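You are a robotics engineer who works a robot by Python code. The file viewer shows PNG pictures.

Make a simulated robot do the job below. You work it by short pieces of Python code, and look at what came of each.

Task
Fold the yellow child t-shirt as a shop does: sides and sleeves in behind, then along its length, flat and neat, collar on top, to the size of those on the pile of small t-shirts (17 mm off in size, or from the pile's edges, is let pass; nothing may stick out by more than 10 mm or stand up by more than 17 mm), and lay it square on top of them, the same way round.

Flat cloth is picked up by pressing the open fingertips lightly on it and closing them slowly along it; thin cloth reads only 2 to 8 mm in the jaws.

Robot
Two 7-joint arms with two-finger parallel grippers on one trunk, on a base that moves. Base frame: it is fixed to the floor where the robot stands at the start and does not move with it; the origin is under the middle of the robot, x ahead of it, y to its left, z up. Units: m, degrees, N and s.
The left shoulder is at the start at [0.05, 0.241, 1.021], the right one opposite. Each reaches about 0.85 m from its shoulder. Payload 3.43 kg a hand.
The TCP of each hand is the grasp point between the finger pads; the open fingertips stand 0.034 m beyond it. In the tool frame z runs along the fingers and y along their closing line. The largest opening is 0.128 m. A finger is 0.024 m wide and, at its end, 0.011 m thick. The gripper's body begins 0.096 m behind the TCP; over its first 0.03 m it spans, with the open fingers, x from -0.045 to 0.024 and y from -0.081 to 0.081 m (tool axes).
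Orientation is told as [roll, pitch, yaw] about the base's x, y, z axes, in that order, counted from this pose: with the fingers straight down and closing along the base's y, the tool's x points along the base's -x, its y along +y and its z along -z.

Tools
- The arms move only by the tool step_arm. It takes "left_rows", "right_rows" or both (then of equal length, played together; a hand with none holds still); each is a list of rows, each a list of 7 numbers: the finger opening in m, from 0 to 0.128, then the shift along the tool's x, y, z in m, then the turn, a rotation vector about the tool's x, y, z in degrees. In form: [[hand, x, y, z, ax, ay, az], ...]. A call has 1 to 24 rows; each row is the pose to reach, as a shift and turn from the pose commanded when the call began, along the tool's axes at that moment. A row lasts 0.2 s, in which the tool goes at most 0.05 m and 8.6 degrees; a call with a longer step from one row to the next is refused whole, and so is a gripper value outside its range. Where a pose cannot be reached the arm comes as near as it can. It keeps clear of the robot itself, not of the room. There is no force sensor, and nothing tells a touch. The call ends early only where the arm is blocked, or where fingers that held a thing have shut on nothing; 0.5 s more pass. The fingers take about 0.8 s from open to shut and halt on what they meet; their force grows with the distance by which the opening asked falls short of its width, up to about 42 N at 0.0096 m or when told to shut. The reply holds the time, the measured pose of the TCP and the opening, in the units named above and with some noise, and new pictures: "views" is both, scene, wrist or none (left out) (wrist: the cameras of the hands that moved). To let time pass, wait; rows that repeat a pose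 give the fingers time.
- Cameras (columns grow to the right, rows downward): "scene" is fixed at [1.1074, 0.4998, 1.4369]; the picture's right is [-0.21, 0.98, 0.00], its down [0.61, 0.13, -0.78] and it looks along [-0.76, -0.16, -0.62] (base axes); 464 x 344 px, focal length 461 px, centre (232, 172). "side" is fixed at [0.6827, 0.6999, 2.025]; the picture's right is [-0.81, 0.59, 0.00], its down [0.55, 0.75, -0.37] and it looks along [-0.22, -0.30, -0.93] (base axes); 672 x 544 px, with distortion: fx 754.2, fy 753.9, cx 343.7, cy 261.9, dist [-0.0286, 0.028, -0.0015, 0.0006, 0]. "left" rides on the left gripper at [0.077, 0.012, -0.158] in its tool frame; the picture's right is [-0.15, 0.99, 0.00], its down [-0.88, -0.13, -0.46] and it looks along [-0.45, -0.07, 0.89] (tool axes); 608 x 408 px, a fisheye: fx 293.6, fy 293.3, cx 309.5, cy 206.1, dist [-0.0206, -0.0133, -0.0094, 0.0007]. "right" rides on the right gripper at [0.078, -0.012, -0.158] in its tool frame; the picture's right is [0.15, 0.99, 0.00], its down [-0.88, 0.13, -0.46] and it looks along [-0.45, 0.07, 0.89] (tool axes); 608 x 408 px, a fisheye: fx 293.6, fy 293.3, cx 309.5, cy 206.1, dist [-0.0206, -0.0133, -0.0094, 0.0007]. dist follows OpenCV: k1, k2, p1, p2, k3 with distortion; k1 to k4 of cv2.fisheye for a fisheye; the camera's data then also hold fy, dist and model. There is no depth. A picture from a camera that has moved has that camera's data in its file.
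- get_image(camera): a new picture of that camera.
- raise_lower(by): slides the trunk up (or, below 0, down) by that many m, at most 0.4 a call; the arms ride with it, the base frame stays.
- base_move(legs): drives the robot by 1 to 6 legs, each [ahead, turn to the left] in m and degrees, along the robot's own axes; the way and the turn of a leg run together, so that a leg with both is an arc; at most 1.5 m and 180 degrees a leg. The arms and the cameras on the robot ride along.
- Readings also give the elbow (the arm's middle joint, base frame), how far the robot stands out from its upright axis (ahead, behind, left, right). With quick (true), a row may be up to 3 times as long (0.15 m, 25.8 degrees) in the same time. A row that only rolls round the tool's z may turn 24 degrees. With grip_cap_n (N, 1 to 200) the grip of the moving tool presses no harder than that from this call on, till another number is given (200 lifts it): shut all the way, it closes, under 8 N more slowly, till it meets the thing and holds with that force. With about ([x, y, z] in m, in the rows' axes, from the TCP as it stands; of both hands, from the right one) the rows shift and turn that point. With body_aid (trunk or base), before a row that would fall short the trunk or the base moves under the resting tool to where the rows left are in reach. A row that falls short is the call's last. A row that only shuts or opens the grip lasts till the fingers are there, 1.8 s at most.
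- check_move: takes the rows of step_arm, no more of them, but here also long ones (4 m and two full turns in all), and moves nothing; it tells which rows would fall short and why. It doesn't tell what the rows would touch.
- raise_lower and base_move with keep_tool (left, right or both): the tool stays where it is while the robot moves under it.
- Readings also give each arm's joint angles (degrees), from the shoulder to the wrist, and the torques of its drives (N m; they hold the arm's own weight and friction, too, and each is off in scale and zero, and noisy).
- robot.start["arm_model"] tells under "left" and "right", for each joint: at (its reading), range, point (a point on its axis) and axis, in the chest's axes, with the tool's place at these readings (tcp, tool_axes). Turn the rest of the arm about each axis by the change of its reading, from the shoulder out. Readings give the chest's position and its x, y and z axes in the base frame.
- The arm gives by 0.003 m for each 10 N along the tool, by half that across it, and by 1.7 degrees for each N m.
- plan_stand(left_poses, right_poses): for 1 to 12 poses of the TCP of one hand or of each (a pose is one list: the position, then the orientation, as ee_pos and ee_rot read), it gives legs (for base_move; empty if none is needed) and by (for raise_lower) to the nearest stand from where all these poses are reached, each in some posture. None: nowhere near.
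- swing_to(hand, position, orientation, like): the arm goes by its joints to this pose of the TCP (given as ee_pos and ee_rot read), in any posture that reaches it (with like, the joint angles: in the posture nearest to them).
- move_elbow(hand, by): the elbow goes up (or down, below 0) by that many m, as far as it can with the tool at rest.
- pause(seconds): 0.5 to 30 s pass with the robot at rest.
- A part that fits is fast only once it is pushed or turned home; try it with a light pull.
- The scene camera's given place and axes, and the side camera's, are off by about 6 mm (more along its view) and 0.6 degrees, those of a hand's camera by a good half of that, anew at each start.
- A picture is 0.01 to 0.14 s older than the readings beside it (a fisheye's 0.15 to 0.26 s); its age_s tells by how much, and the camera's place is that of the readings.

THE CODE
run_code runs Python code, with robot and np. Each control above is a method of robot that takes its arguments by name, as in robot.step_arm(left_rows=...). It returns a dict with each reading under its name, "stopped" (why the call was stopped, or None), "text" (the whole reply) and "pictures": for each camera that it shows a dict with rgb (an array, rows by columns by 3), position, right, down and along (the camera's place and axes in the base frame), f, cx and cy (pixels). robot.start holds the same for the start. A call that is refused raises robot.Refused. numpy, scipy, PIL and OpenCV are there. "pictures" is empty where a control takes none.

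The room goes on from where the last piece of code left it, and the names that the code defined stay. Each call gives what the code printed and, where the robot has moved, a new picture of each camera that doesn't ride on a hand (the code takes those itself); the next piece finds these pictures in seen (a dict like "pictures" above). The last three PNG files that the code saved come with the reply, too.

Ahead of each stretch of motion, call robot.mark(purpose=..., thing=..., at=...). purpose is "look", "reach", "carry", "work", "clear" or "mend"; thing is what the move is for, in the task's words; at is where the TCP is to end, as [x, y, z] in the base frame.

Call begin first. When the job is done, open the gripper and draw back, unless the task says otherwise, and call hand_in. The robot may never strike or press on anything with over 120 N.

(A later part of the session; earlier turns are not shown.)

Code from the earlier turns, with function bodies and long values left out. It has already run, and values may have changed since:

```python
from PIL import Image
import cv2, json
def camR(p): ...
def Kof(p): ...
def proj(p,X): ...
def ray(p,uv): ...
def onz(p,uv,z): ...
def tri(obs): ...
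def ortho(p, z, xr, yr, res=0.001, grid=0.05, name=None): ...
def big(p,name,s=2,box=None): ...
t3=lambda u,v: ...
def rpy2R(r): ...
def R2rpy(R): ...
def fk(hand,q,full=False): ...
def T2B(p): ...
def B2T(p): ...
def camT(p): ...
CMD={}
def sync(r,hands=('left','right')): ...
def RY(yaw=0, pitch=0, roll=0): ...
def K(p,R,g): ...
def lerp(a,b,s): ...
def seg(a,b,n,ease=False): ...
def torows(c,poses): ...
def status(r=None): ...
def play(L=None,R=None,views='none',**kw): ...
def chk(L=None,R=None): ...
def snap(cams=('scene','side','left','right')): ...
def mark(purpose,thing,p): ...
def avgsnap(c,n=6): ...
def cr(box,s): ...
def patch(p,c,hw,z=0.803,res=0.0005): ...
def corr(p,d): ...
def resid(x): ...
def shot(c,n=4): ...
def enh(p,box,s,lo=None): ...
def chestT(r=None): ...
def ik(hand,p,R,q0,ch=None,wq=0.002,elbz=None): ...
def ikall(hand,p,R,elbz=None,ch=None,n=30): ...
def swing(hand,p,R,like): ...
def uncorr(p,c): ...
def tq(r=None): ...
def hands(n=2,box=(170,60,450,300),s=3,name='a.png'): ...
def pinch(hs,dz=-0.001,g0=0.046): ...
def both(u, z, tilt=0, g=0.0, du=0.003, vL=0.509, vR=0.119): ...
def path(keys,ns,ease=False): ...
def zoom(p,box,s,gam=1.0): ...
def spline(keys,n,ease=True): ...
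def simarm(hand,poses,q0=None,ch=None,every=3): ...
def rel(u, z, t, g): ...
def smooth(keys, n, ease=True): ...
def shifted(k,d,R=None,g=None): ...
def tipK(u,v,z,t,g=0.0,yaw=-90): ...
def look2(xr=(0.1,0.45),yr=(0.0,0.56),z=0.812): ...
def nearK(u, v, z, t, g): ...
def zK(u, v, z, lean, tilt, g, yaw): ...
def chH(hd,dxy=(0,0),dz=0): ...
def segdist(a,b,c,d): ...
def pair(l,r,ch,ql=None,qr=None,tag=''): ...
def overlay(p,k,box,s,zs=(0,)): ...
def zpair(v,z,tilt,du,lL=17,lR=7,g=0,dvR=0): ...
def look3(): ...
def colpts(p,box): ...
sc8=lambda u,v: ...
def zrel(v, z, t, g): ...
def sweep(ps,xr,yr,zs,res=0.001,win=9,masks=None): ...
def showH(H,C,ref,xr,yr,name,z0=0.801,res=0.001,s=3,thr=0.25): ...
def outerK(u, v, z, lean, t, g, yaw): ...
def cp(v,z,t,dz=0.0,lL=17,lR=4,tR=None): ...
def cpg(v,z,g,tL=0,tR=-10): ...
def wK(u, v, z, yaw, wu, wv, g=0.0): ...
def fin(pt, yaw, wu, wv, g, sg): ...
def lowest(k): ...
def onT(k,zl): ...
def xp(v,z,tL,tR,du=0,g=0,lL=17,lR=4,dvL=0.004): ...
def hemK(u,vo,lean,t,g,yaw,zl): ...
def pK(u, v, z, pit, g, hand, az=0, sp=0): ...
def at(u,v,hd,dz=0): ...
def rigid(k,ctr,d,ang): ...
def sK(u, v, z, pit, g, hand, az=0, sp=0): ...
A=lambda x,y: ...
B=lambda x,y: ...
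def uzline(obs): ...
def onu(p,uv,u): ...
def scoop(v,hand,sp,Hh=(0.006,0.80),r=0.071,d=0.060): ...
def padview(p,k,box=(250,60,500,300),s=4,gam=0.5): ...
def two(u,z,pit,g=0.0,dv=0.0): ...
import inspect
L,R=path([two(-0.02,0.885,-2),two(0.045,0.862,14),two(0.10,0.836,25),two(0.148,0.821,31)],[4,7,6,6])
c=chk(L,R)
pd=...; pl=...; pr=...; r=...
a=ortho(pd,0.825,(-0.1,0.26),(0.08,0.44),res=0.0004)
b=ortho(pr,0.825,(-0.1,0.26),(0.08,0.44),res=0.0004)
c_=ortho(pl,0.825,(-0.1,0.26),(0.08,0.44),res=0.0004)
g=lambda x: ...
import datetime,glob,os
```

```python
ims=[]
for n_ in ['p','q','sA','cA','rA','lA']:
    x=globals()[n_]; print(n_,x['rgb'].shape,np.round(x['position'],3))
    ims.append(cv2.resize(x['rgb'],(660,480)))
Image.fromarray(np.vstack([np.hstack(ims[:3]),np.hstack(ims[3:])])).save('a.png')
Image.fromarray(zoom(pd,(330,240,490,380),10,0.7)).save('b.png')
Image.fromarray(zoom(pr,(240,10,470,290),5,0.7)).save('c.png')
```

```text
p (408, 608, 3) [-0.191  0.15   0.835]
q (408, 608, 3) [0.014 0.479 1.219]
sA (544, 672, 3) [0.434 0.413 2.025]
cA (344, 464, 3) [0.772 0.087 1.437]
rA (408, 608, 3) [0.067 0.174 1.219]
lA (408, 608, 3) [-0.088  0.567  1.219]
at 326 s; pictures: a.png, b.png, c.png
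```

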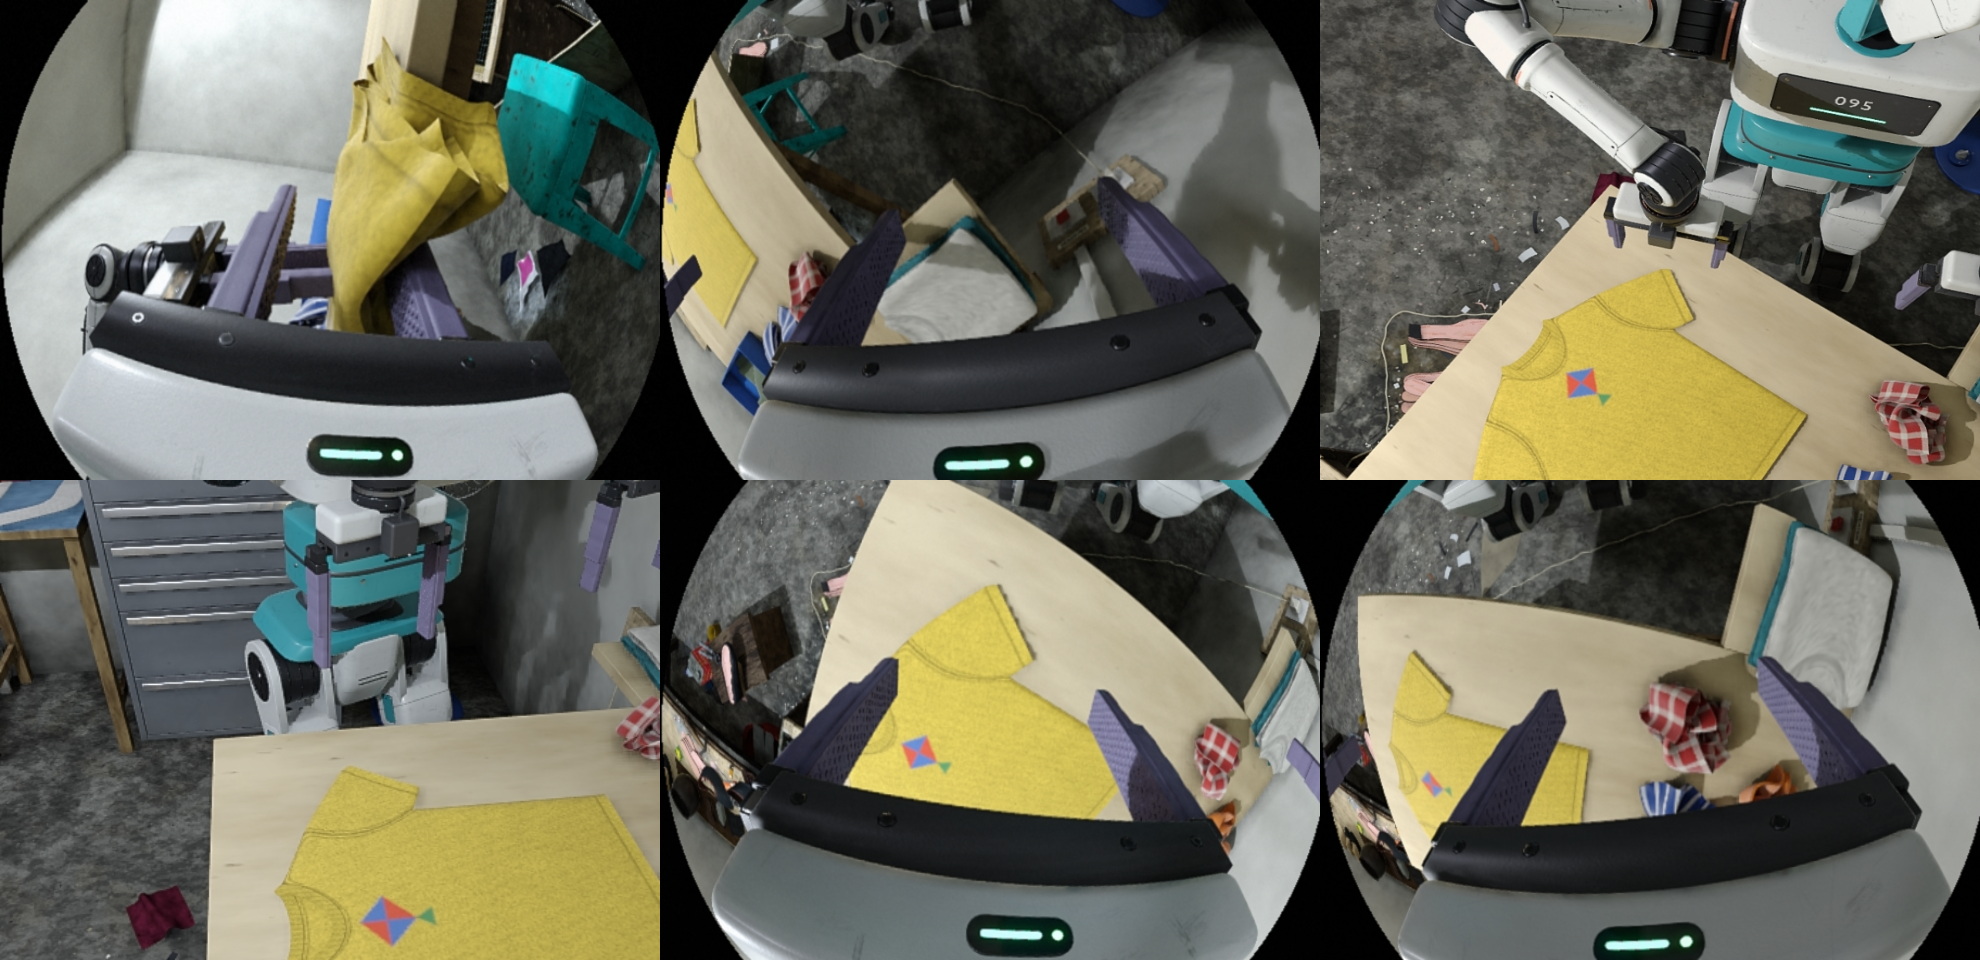

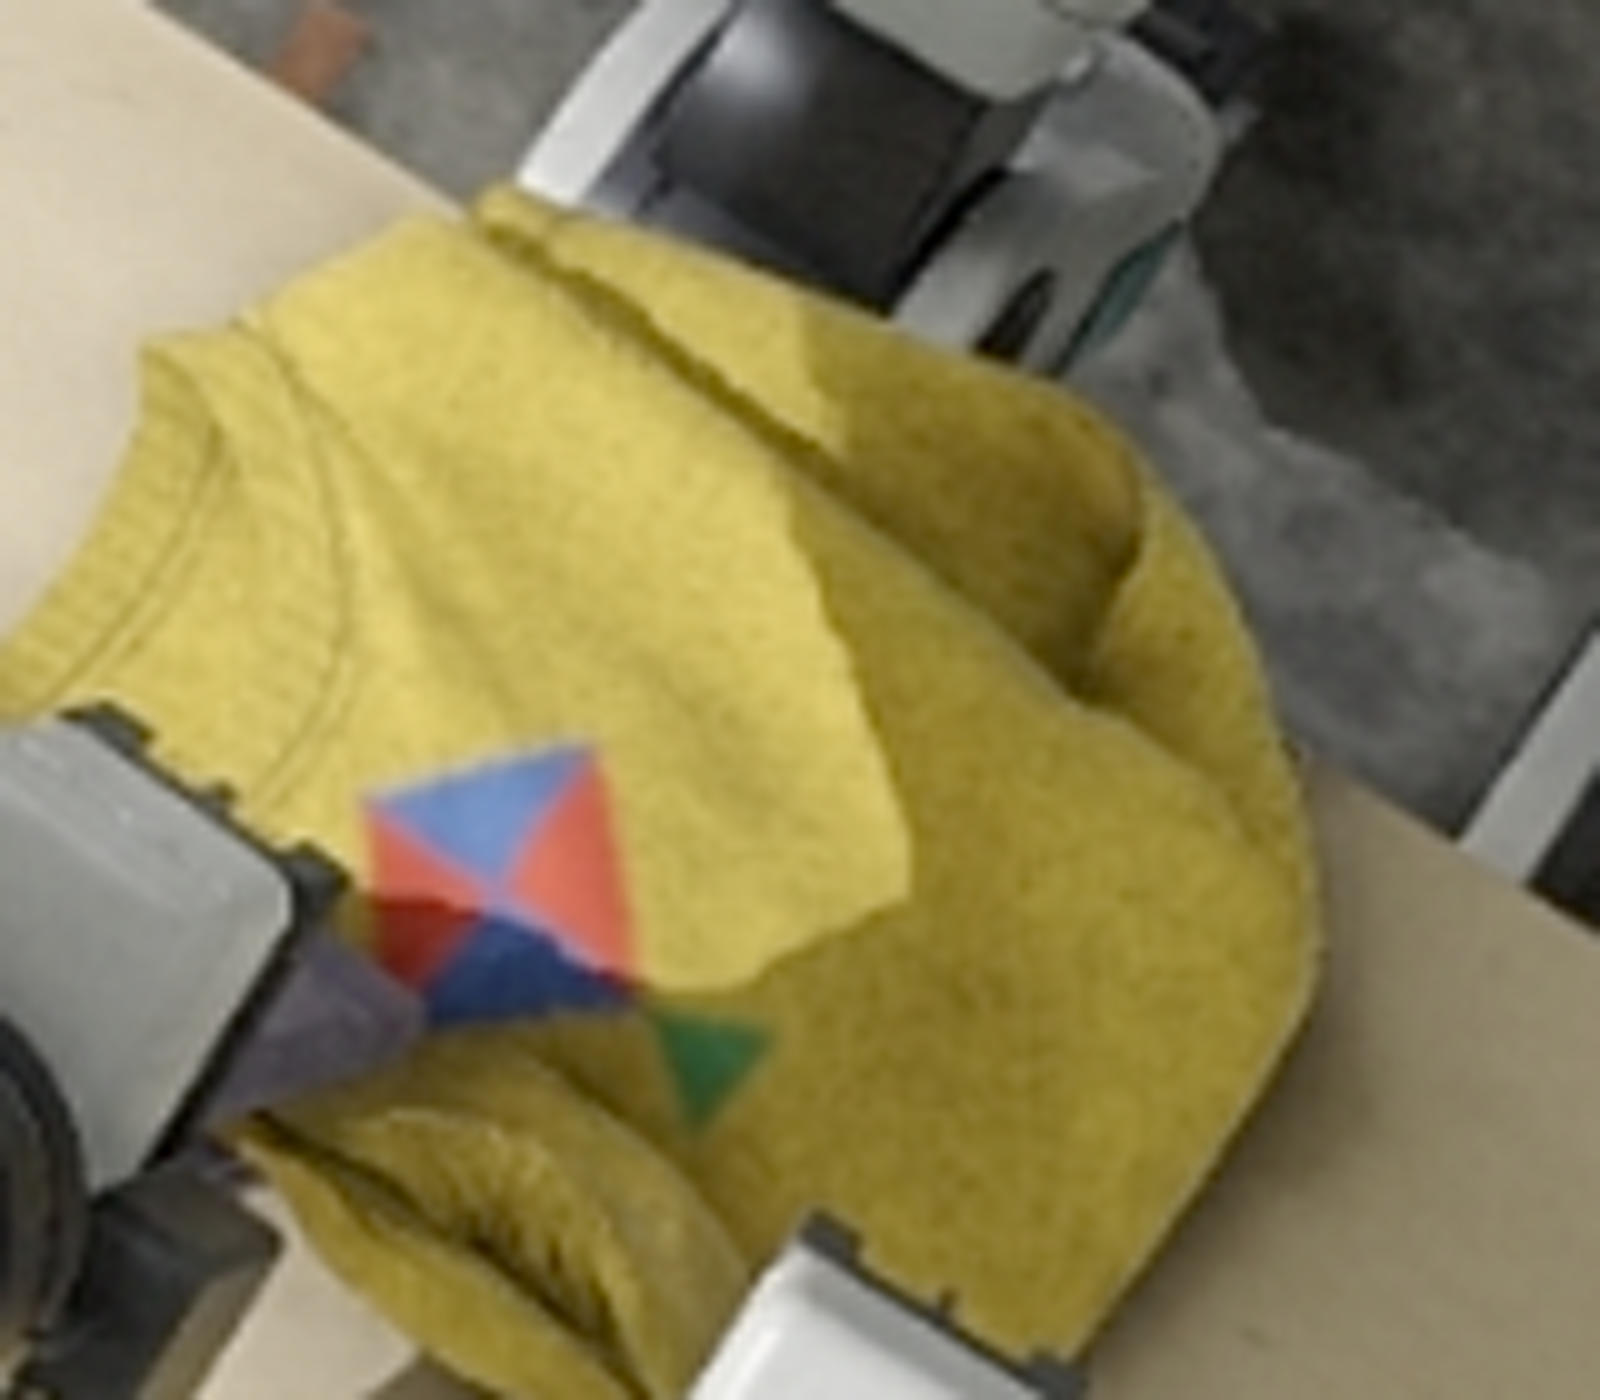

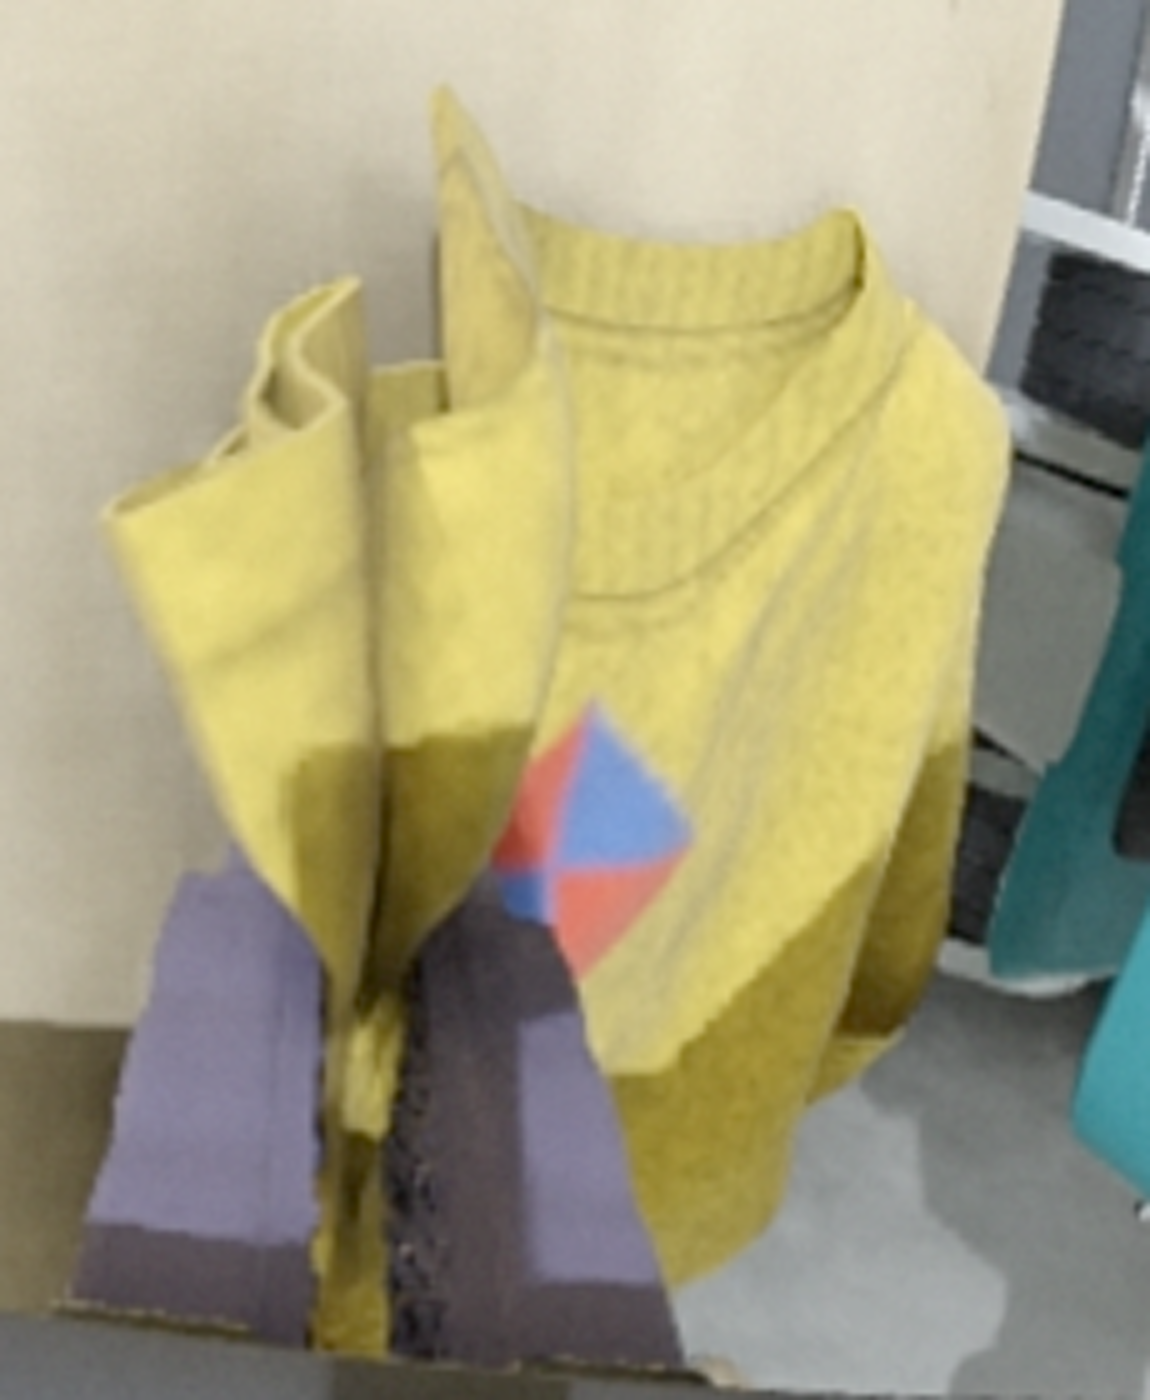

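```python
def rK(u,z,pit,g,dv=0): return pK(u,0.241+dv,z,pit,g,'right',0,6)
k0=CMD['right']
n=np.array([-np.cos(np.radians(31)),0,np.sin(np.radians(31))])
k1=shifted(k0,n*0.008,g=0.036)
k2=rK(0.172,0.850,24,0.05); k3=rK(0.192,0.895,15,0.05); k4=rK(0.16,0.93,5,0.02,0.005)
R=seg(k0,k1,3)+seg(k1,k2,4)+seg(k2,k3,4)+seg(k3,k4,3)
print([round(lowest(k),4) for k in R])
c=chk(None,R)
if 'every row is in reach' in c['text']:
    mark('clear','yellow t-shirt: right hand lets go',k4['p'])
    r=play(None,R); status(r)
    ps=shot('scene');pd=shot('side');pl=shot('left');pr=shot('right')
    a=ortho(pd,0.825,(-0.1,0.26),(0.08,0.44),res=0.0004); b=ortho(pr,0.825,(-0.1,0.26),(0.08,0.44),res=0.0004)
    Image.fromarray(g(np.hstack([a,b]))).save('a.png'); big(ps,'b.png',4,(130,30,400,260))
    Image.fromarray(np.hstack([pl['rgb'],pr['rgb']])).resize((1824,612),Image.BICUBIC).save('c.png')
```

```text
[np.float64(0.8125), np.float64(0.8108), np.float64(0.8091), np.float64(0.8152), np.float64(0.8214), np.float64(0.8277), np.float64(0.8342), np.float64(0.8467), np.float64(0.8592), np.float64(0.8718), np.float64(0.8845), np.float64(0.8991), np.float64(0.9132), np.float64(0.9269)]
every row is in reach
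left T [0.1659 0.3451 0.8499] err [-0.5 -0.4 -0.1] rpy [-30.9  -5.  -86.9] w 0.0079 q [90.0, 9.3, -88.0, 52.4, 115.3, -109.1, -40.5] elb [0.0529 0.5585 1.044 ]
right T [0.1632 0.2423 0.9637] err [ 0.2 -0.2  0. ] rpy [ 4.9 -5.9 89.4] w 0.0353 q [103.7, 18.2, -81.3, 79.2, 107.8, -101.7, -24.3] elb [ 0.0375 -0.0327  1.117 ]
t 331.7 base T [-0.3047  0.2854] 0.1 chest z 1.0427 out [0.65, 0.28, 0.34, 0.38] stopped None
at 332 s; pictures: scene, side, a.png, b.png, c.png
```

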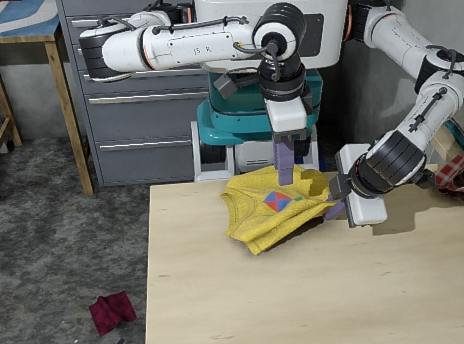

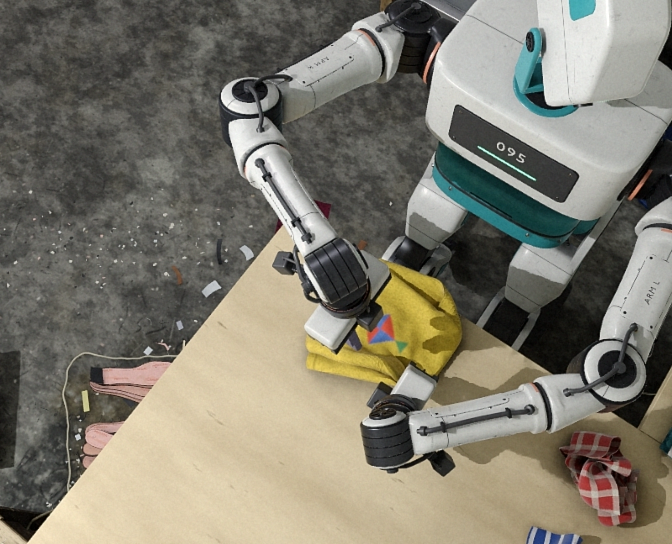

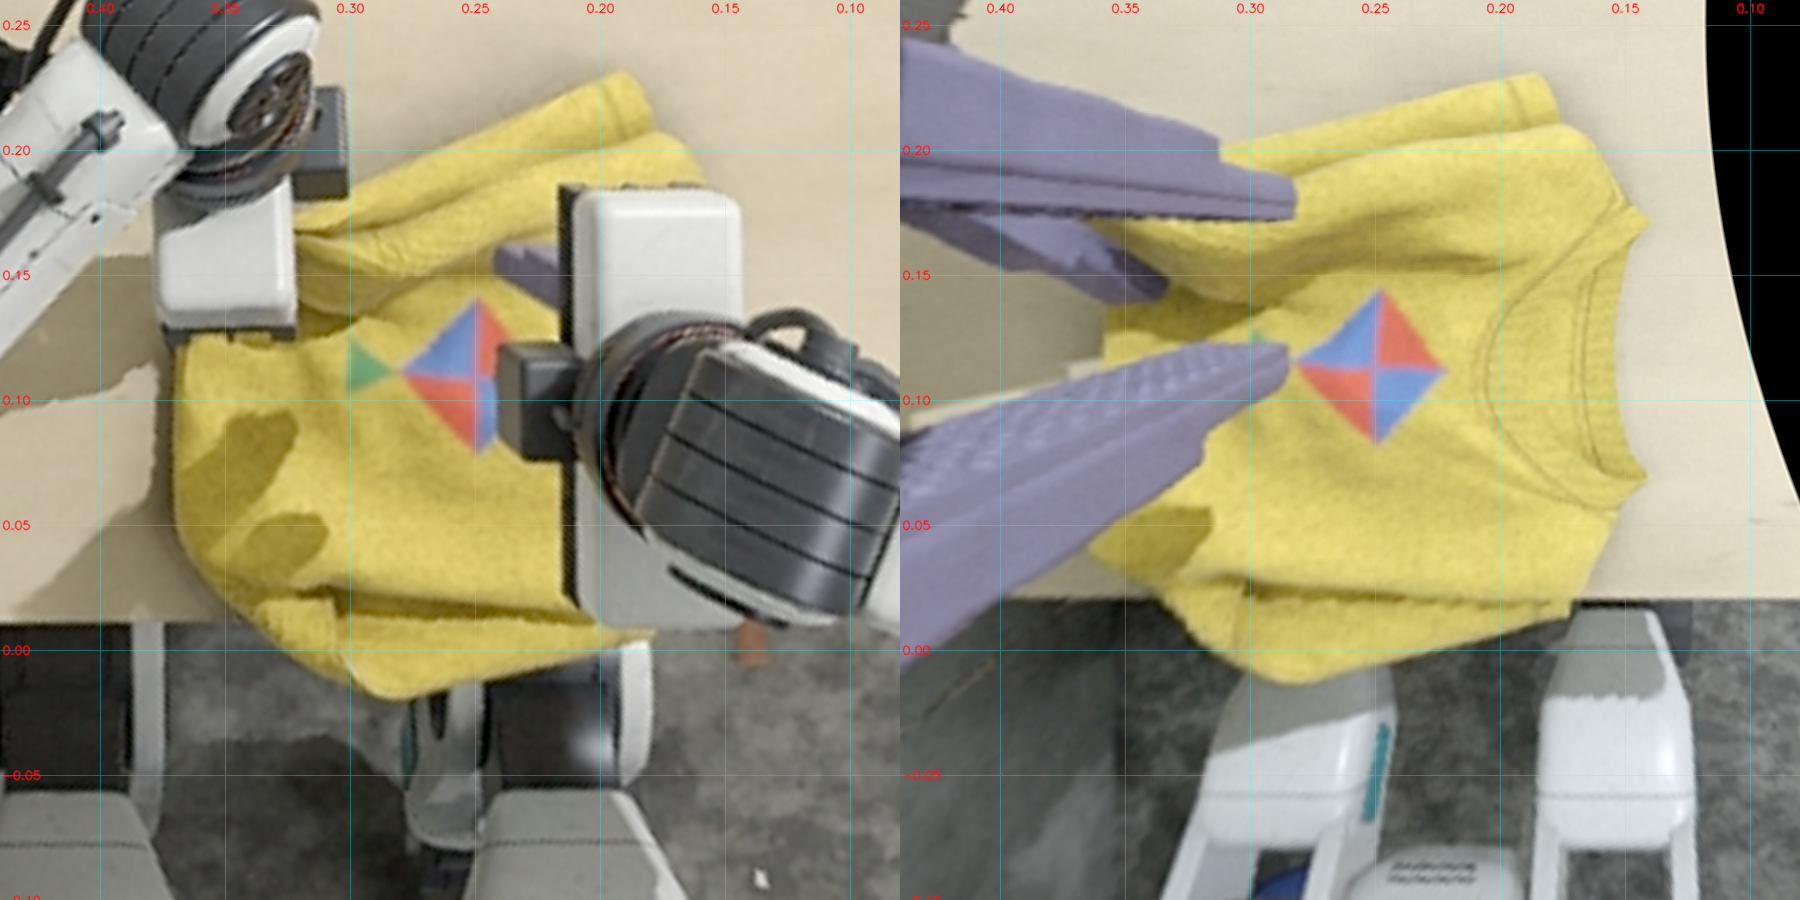

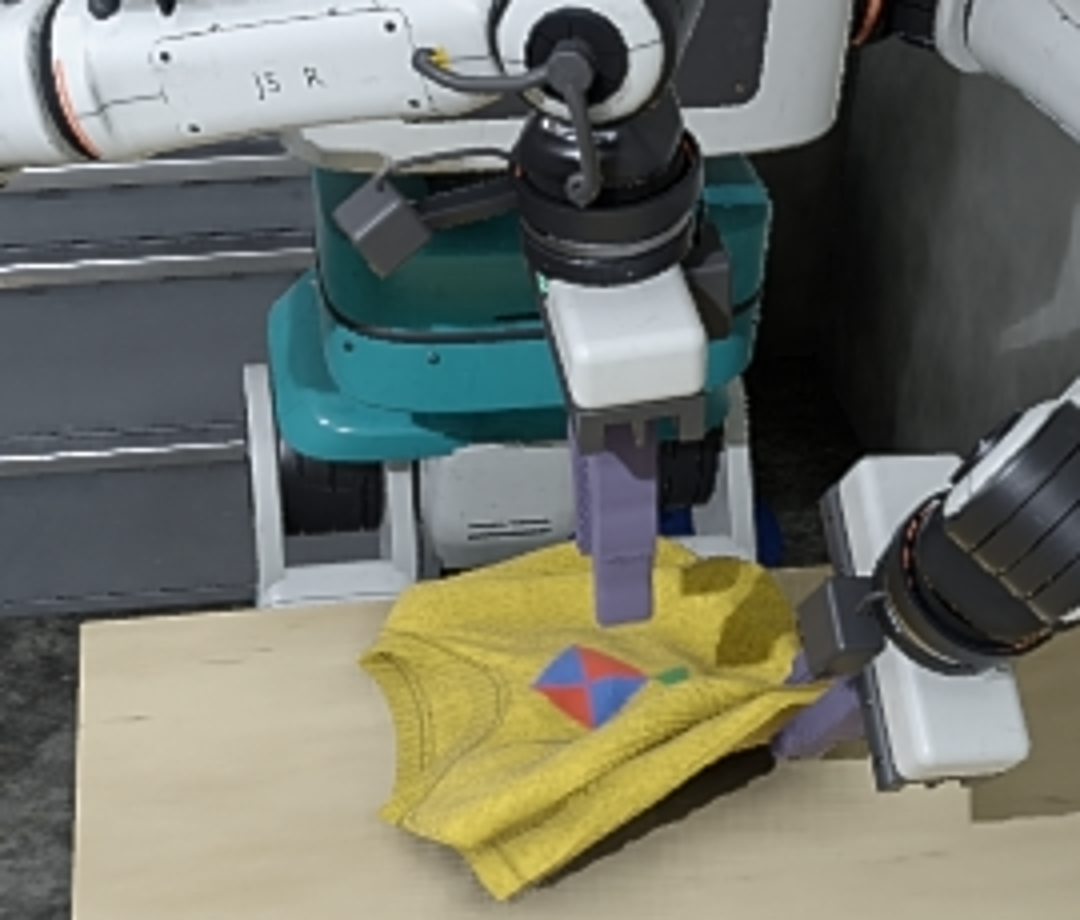

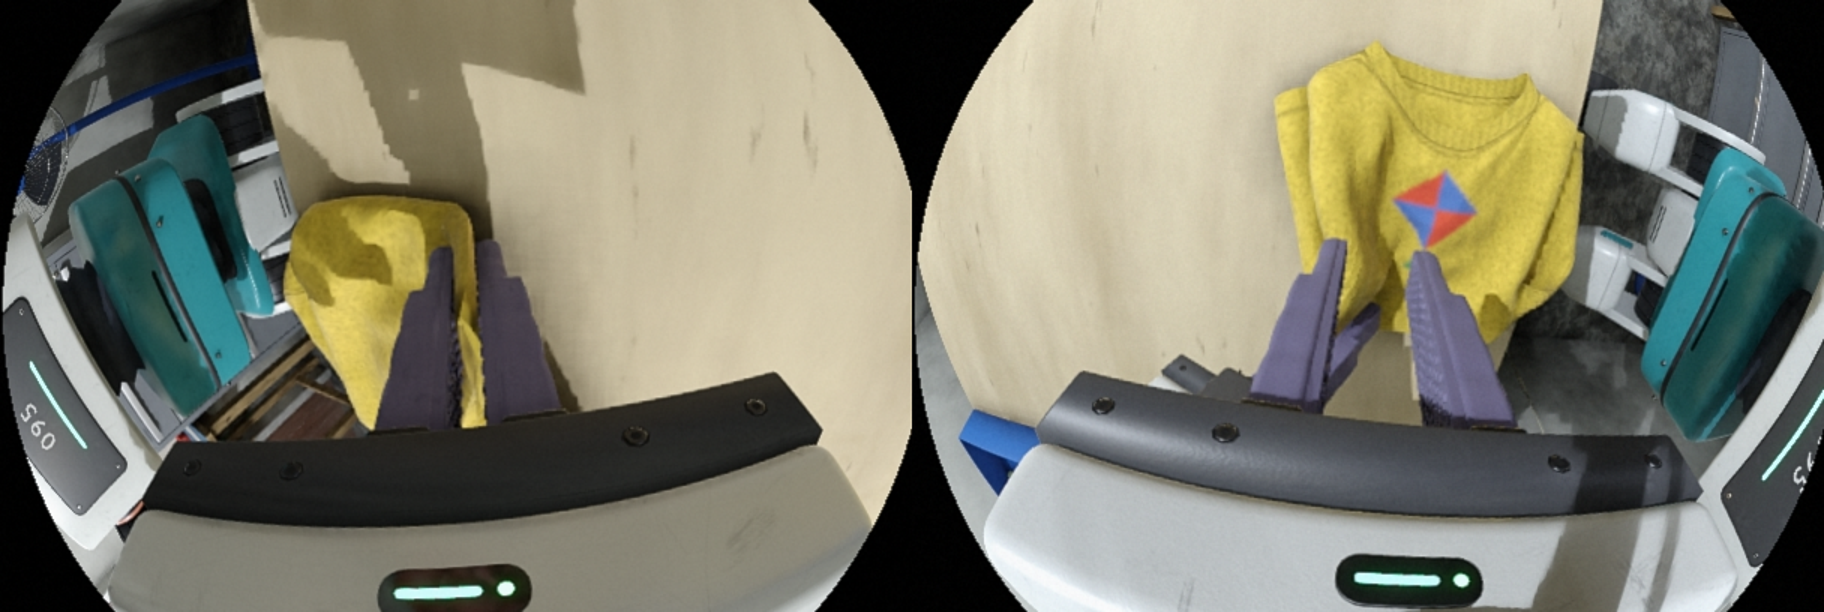

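```python
status()
def lK(u,z,pit,g,dv=0): return pK(u,0.342+dv,z,pit,g,'left',0,6)
k0=CMD['left']
k1=shifted(k0,n*0.009,g=0.036)
k2=lK(0.172,0.850,24,0.05); k3=lK(0.192,0.895,15,0.05); k4=pK(0.12,0.42,0.95,-5,0.05,'left',0,10)
L=seg(k0,k1,3)+seg(k1,k2,4)+seg(k2,k3,4)+seg(k3,k4,5)
kr=pK(0.08,0.12,0.93,-8,0.035,'right',0,14)
R=seg(CMD['right'],kr,len(L),True)
c=chk(L,R)
if 'every row is in reach' in c['text']:
    mark('clear','yellow t-shirt: left hand lets go',k4['p'])
    r=play(L,R); status(r)
    ps=shot('scene');pd=shot('side');pl=shot('left');pr=shot('right')
    a=ortho(pd,0.825,(-0.1,0.26),(0.08,0.44),res=0.0004); b=ortho(pr,0.825,(-0.1,0.26),(0.08,0.44),res=0.0004)
    Image.fromarray(g(np.hstack([a,b]))).save('a.png'); big(ps,'b.png',6,(190,130,380,290))
    Image.fromarray(np.hstack([pl['rgb'],pr['rgb']])).resize((1824,612),Image.BICUBIC).save('c.png')
```

```text
left T [0.1659 0.3451 0.8499] err [-0.5 -0.4 -0.1] rpy [-30.9  -5.  -86.9] w 0.0079 q [90.0, 9.3, -88.0, 52.4, 115.3, -109.1, -40.5] elb [0.0529 0.5585 1.044 ]
right T [0.1632 0.2423 0.9637] err [ 0.2 -0.2  0. ] rpy [ 4.9 -5.9 89.4] w 0.0353 q [103.7, 18.2, -81.3, 79.2, 107.8, -101.7, -24.3] elb [ 0.0375 -0.0327  1.117 ]
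t 331.7 base T [-0.3047  0.2854] 0.1 chest z 1.0427 out [0.65, 0.28, 0.34, 0.38] stopped None
every row is in reach
left T [0.117 0.426 0.983] err [-0.1  0.1 -0.4] rpy [  5.   -9.9 -90.9] w 0.0498 q [106.0, 42.4, -77.8, 106.5, 107.9, -97.1, -22.4] elb [-0.0258  0.7224  1.115 ]
right T [0.0757 0.1123 0.9624] err [ 0.3  0.5 -0.3] rpy [ -8.  -13.8  91.8] w 0.0353 q [101.5, 56.5, -73.2, 121.6, 107.8, -92.9, -21.6] elb [-0.0708 -0.203   1.087 ]
t 336.1 base T [-0.3047  0.2854] 0.1 chest z 1.0439 out [0.48, 0.28, 0.5, 0.55] stopped None
at 336 s; pictures: scene, side, a.png, b.png, c.png
```

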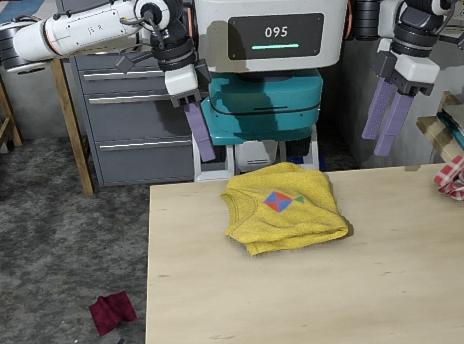

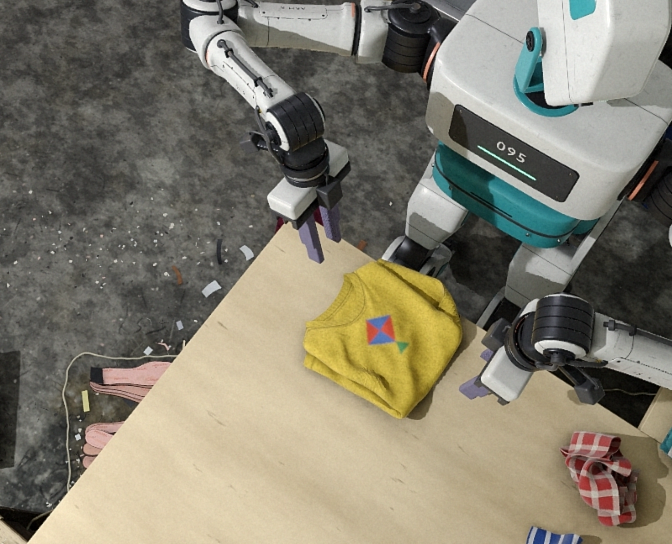

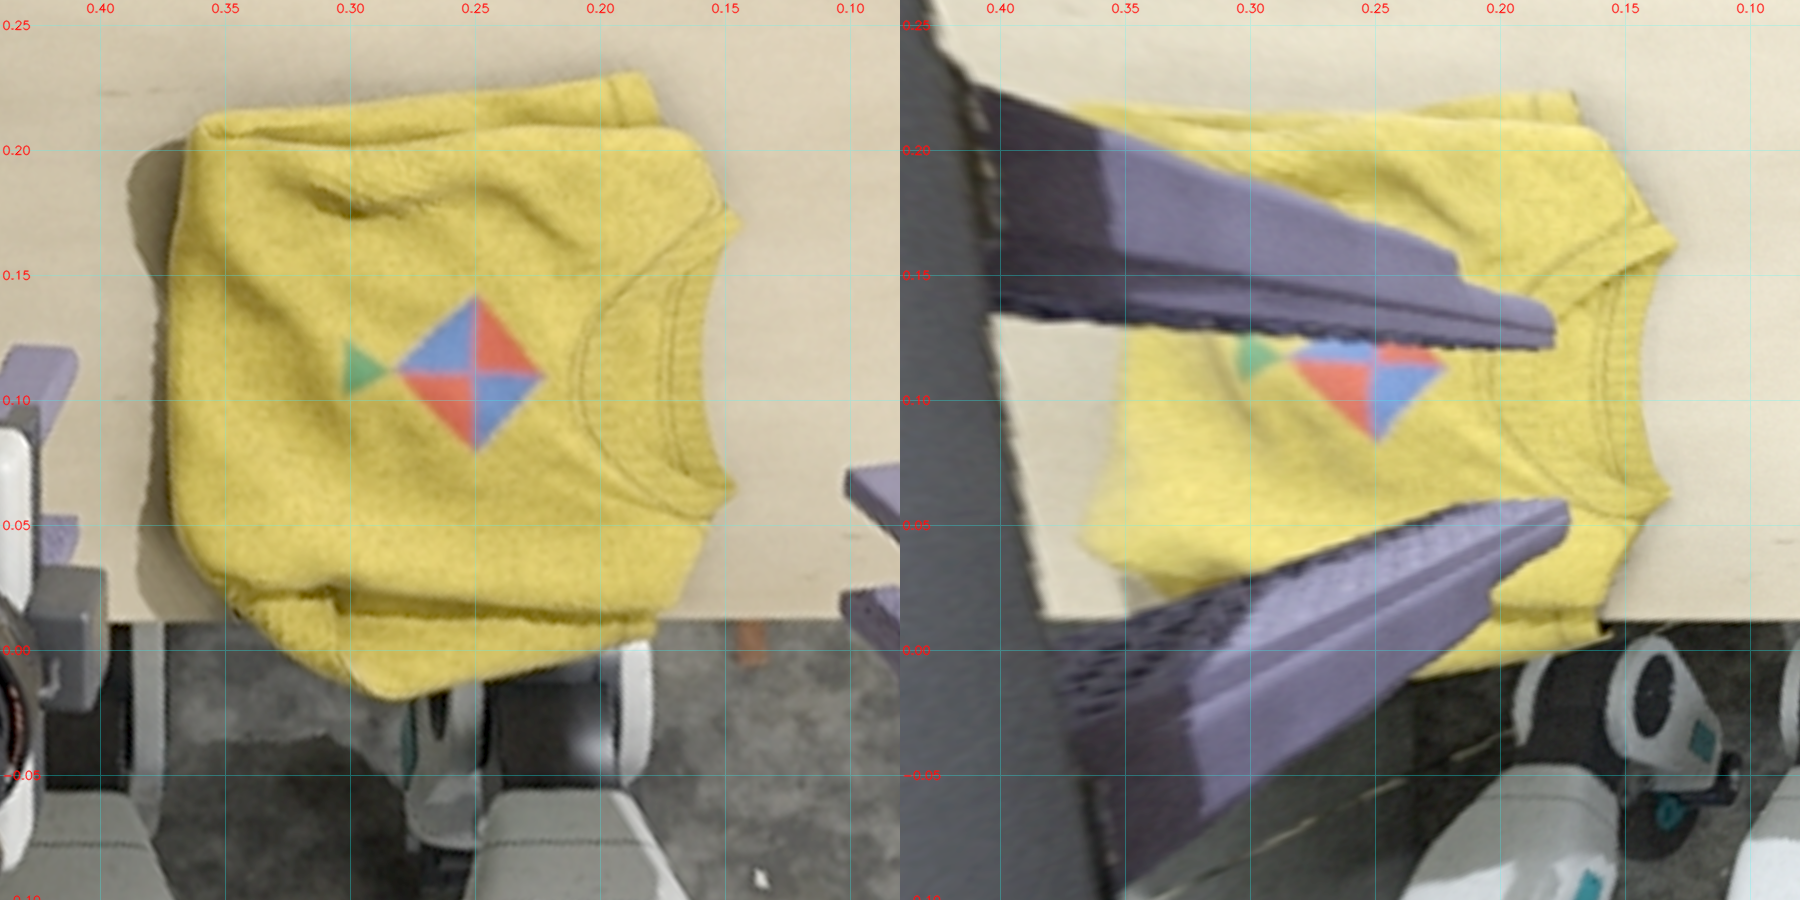

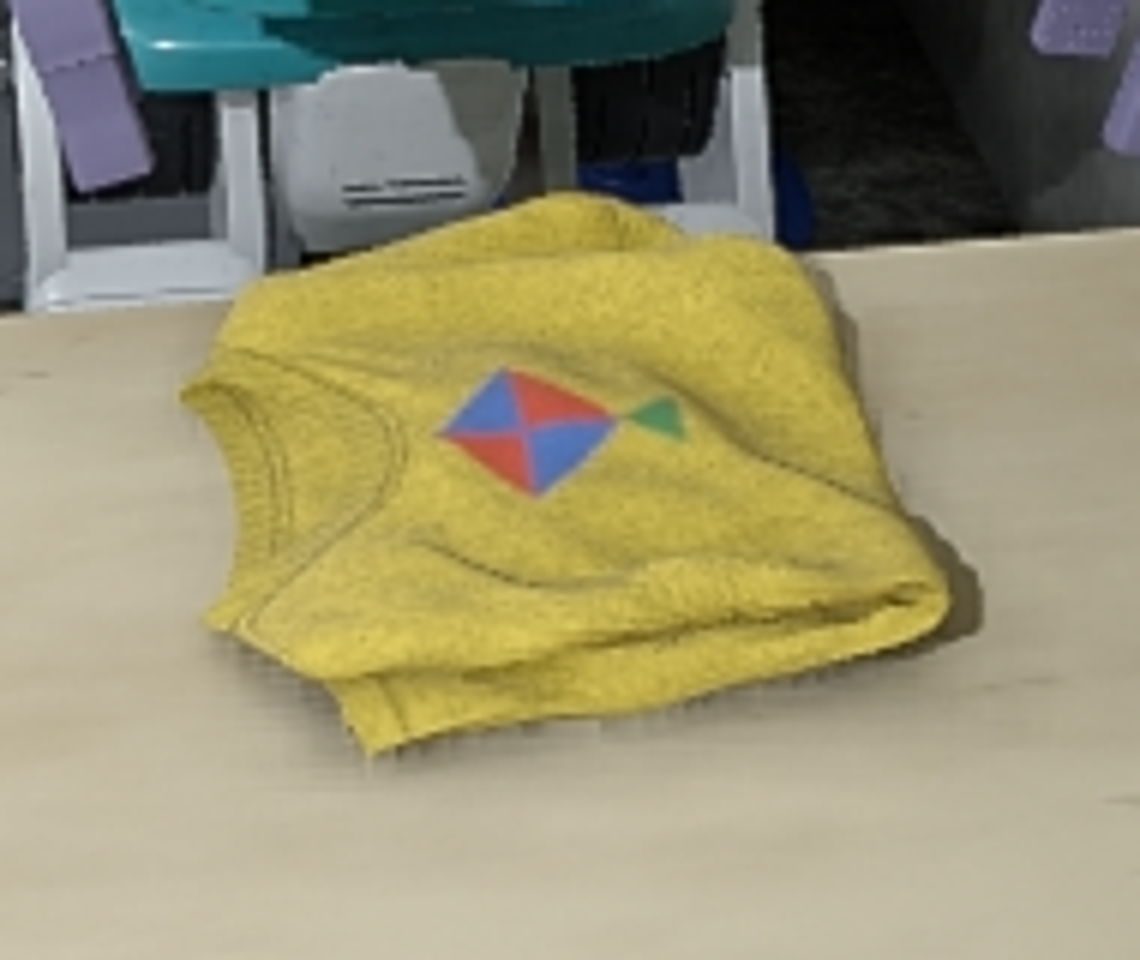

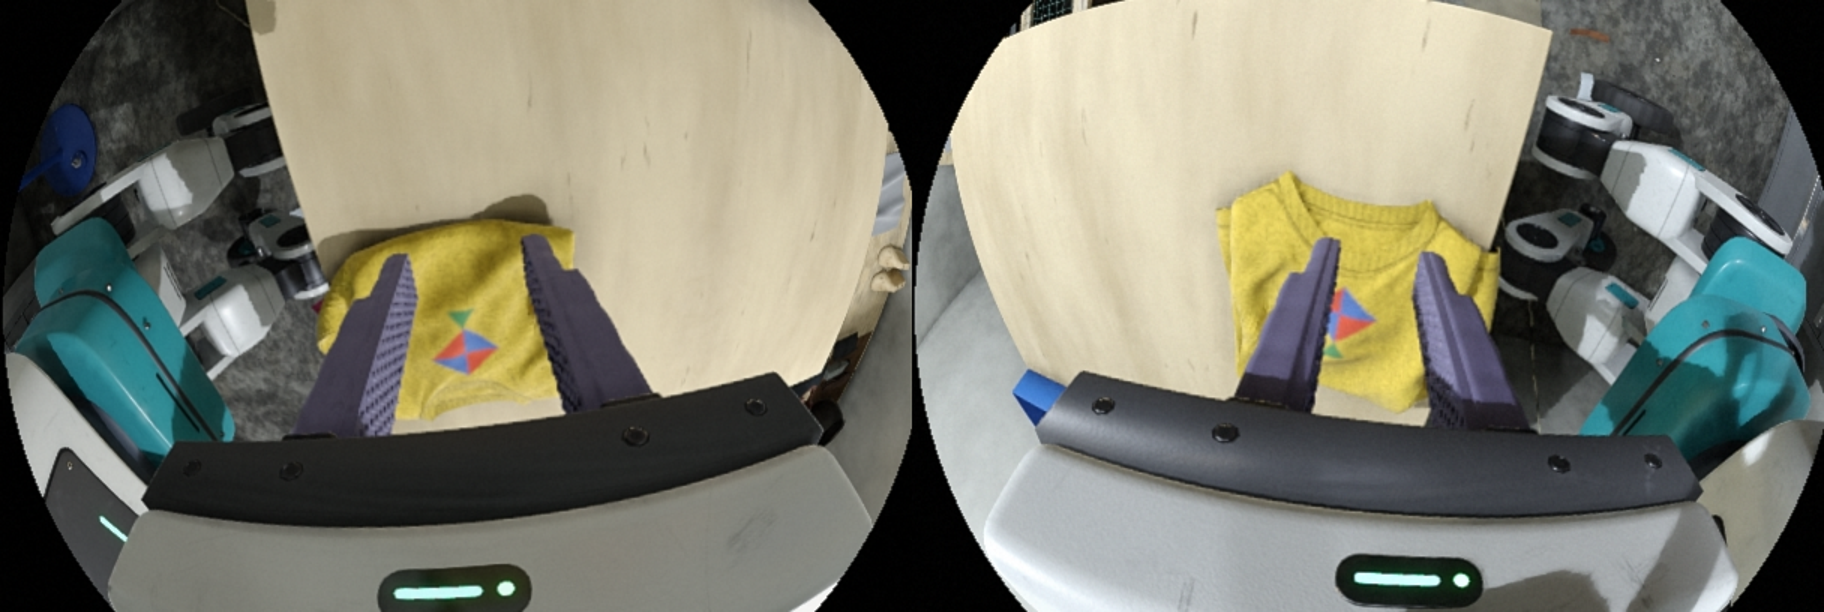

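```python
xr=(-0.05,0.26); yr=(0.11,0.40)
H,C=sweep([pd,ps],xr,yr,np.arange(0.79,0.875,0.002),win=13); showH(H,C,pd,xr,yr,'a.png',thr=0.2,s=3)
Image.fromarray(np.hstack([zoom(pr,(300,130,420,290),7,0.7),zoom(pl,(190,130,310,290),7,0.7)])).save('b.png')
Image.fromarray(zoom(pd,(340,245,480,365),11,0.8)).save('c.png')
```

```text
at 336 s; pictures: a.png, b.png, c.png
```

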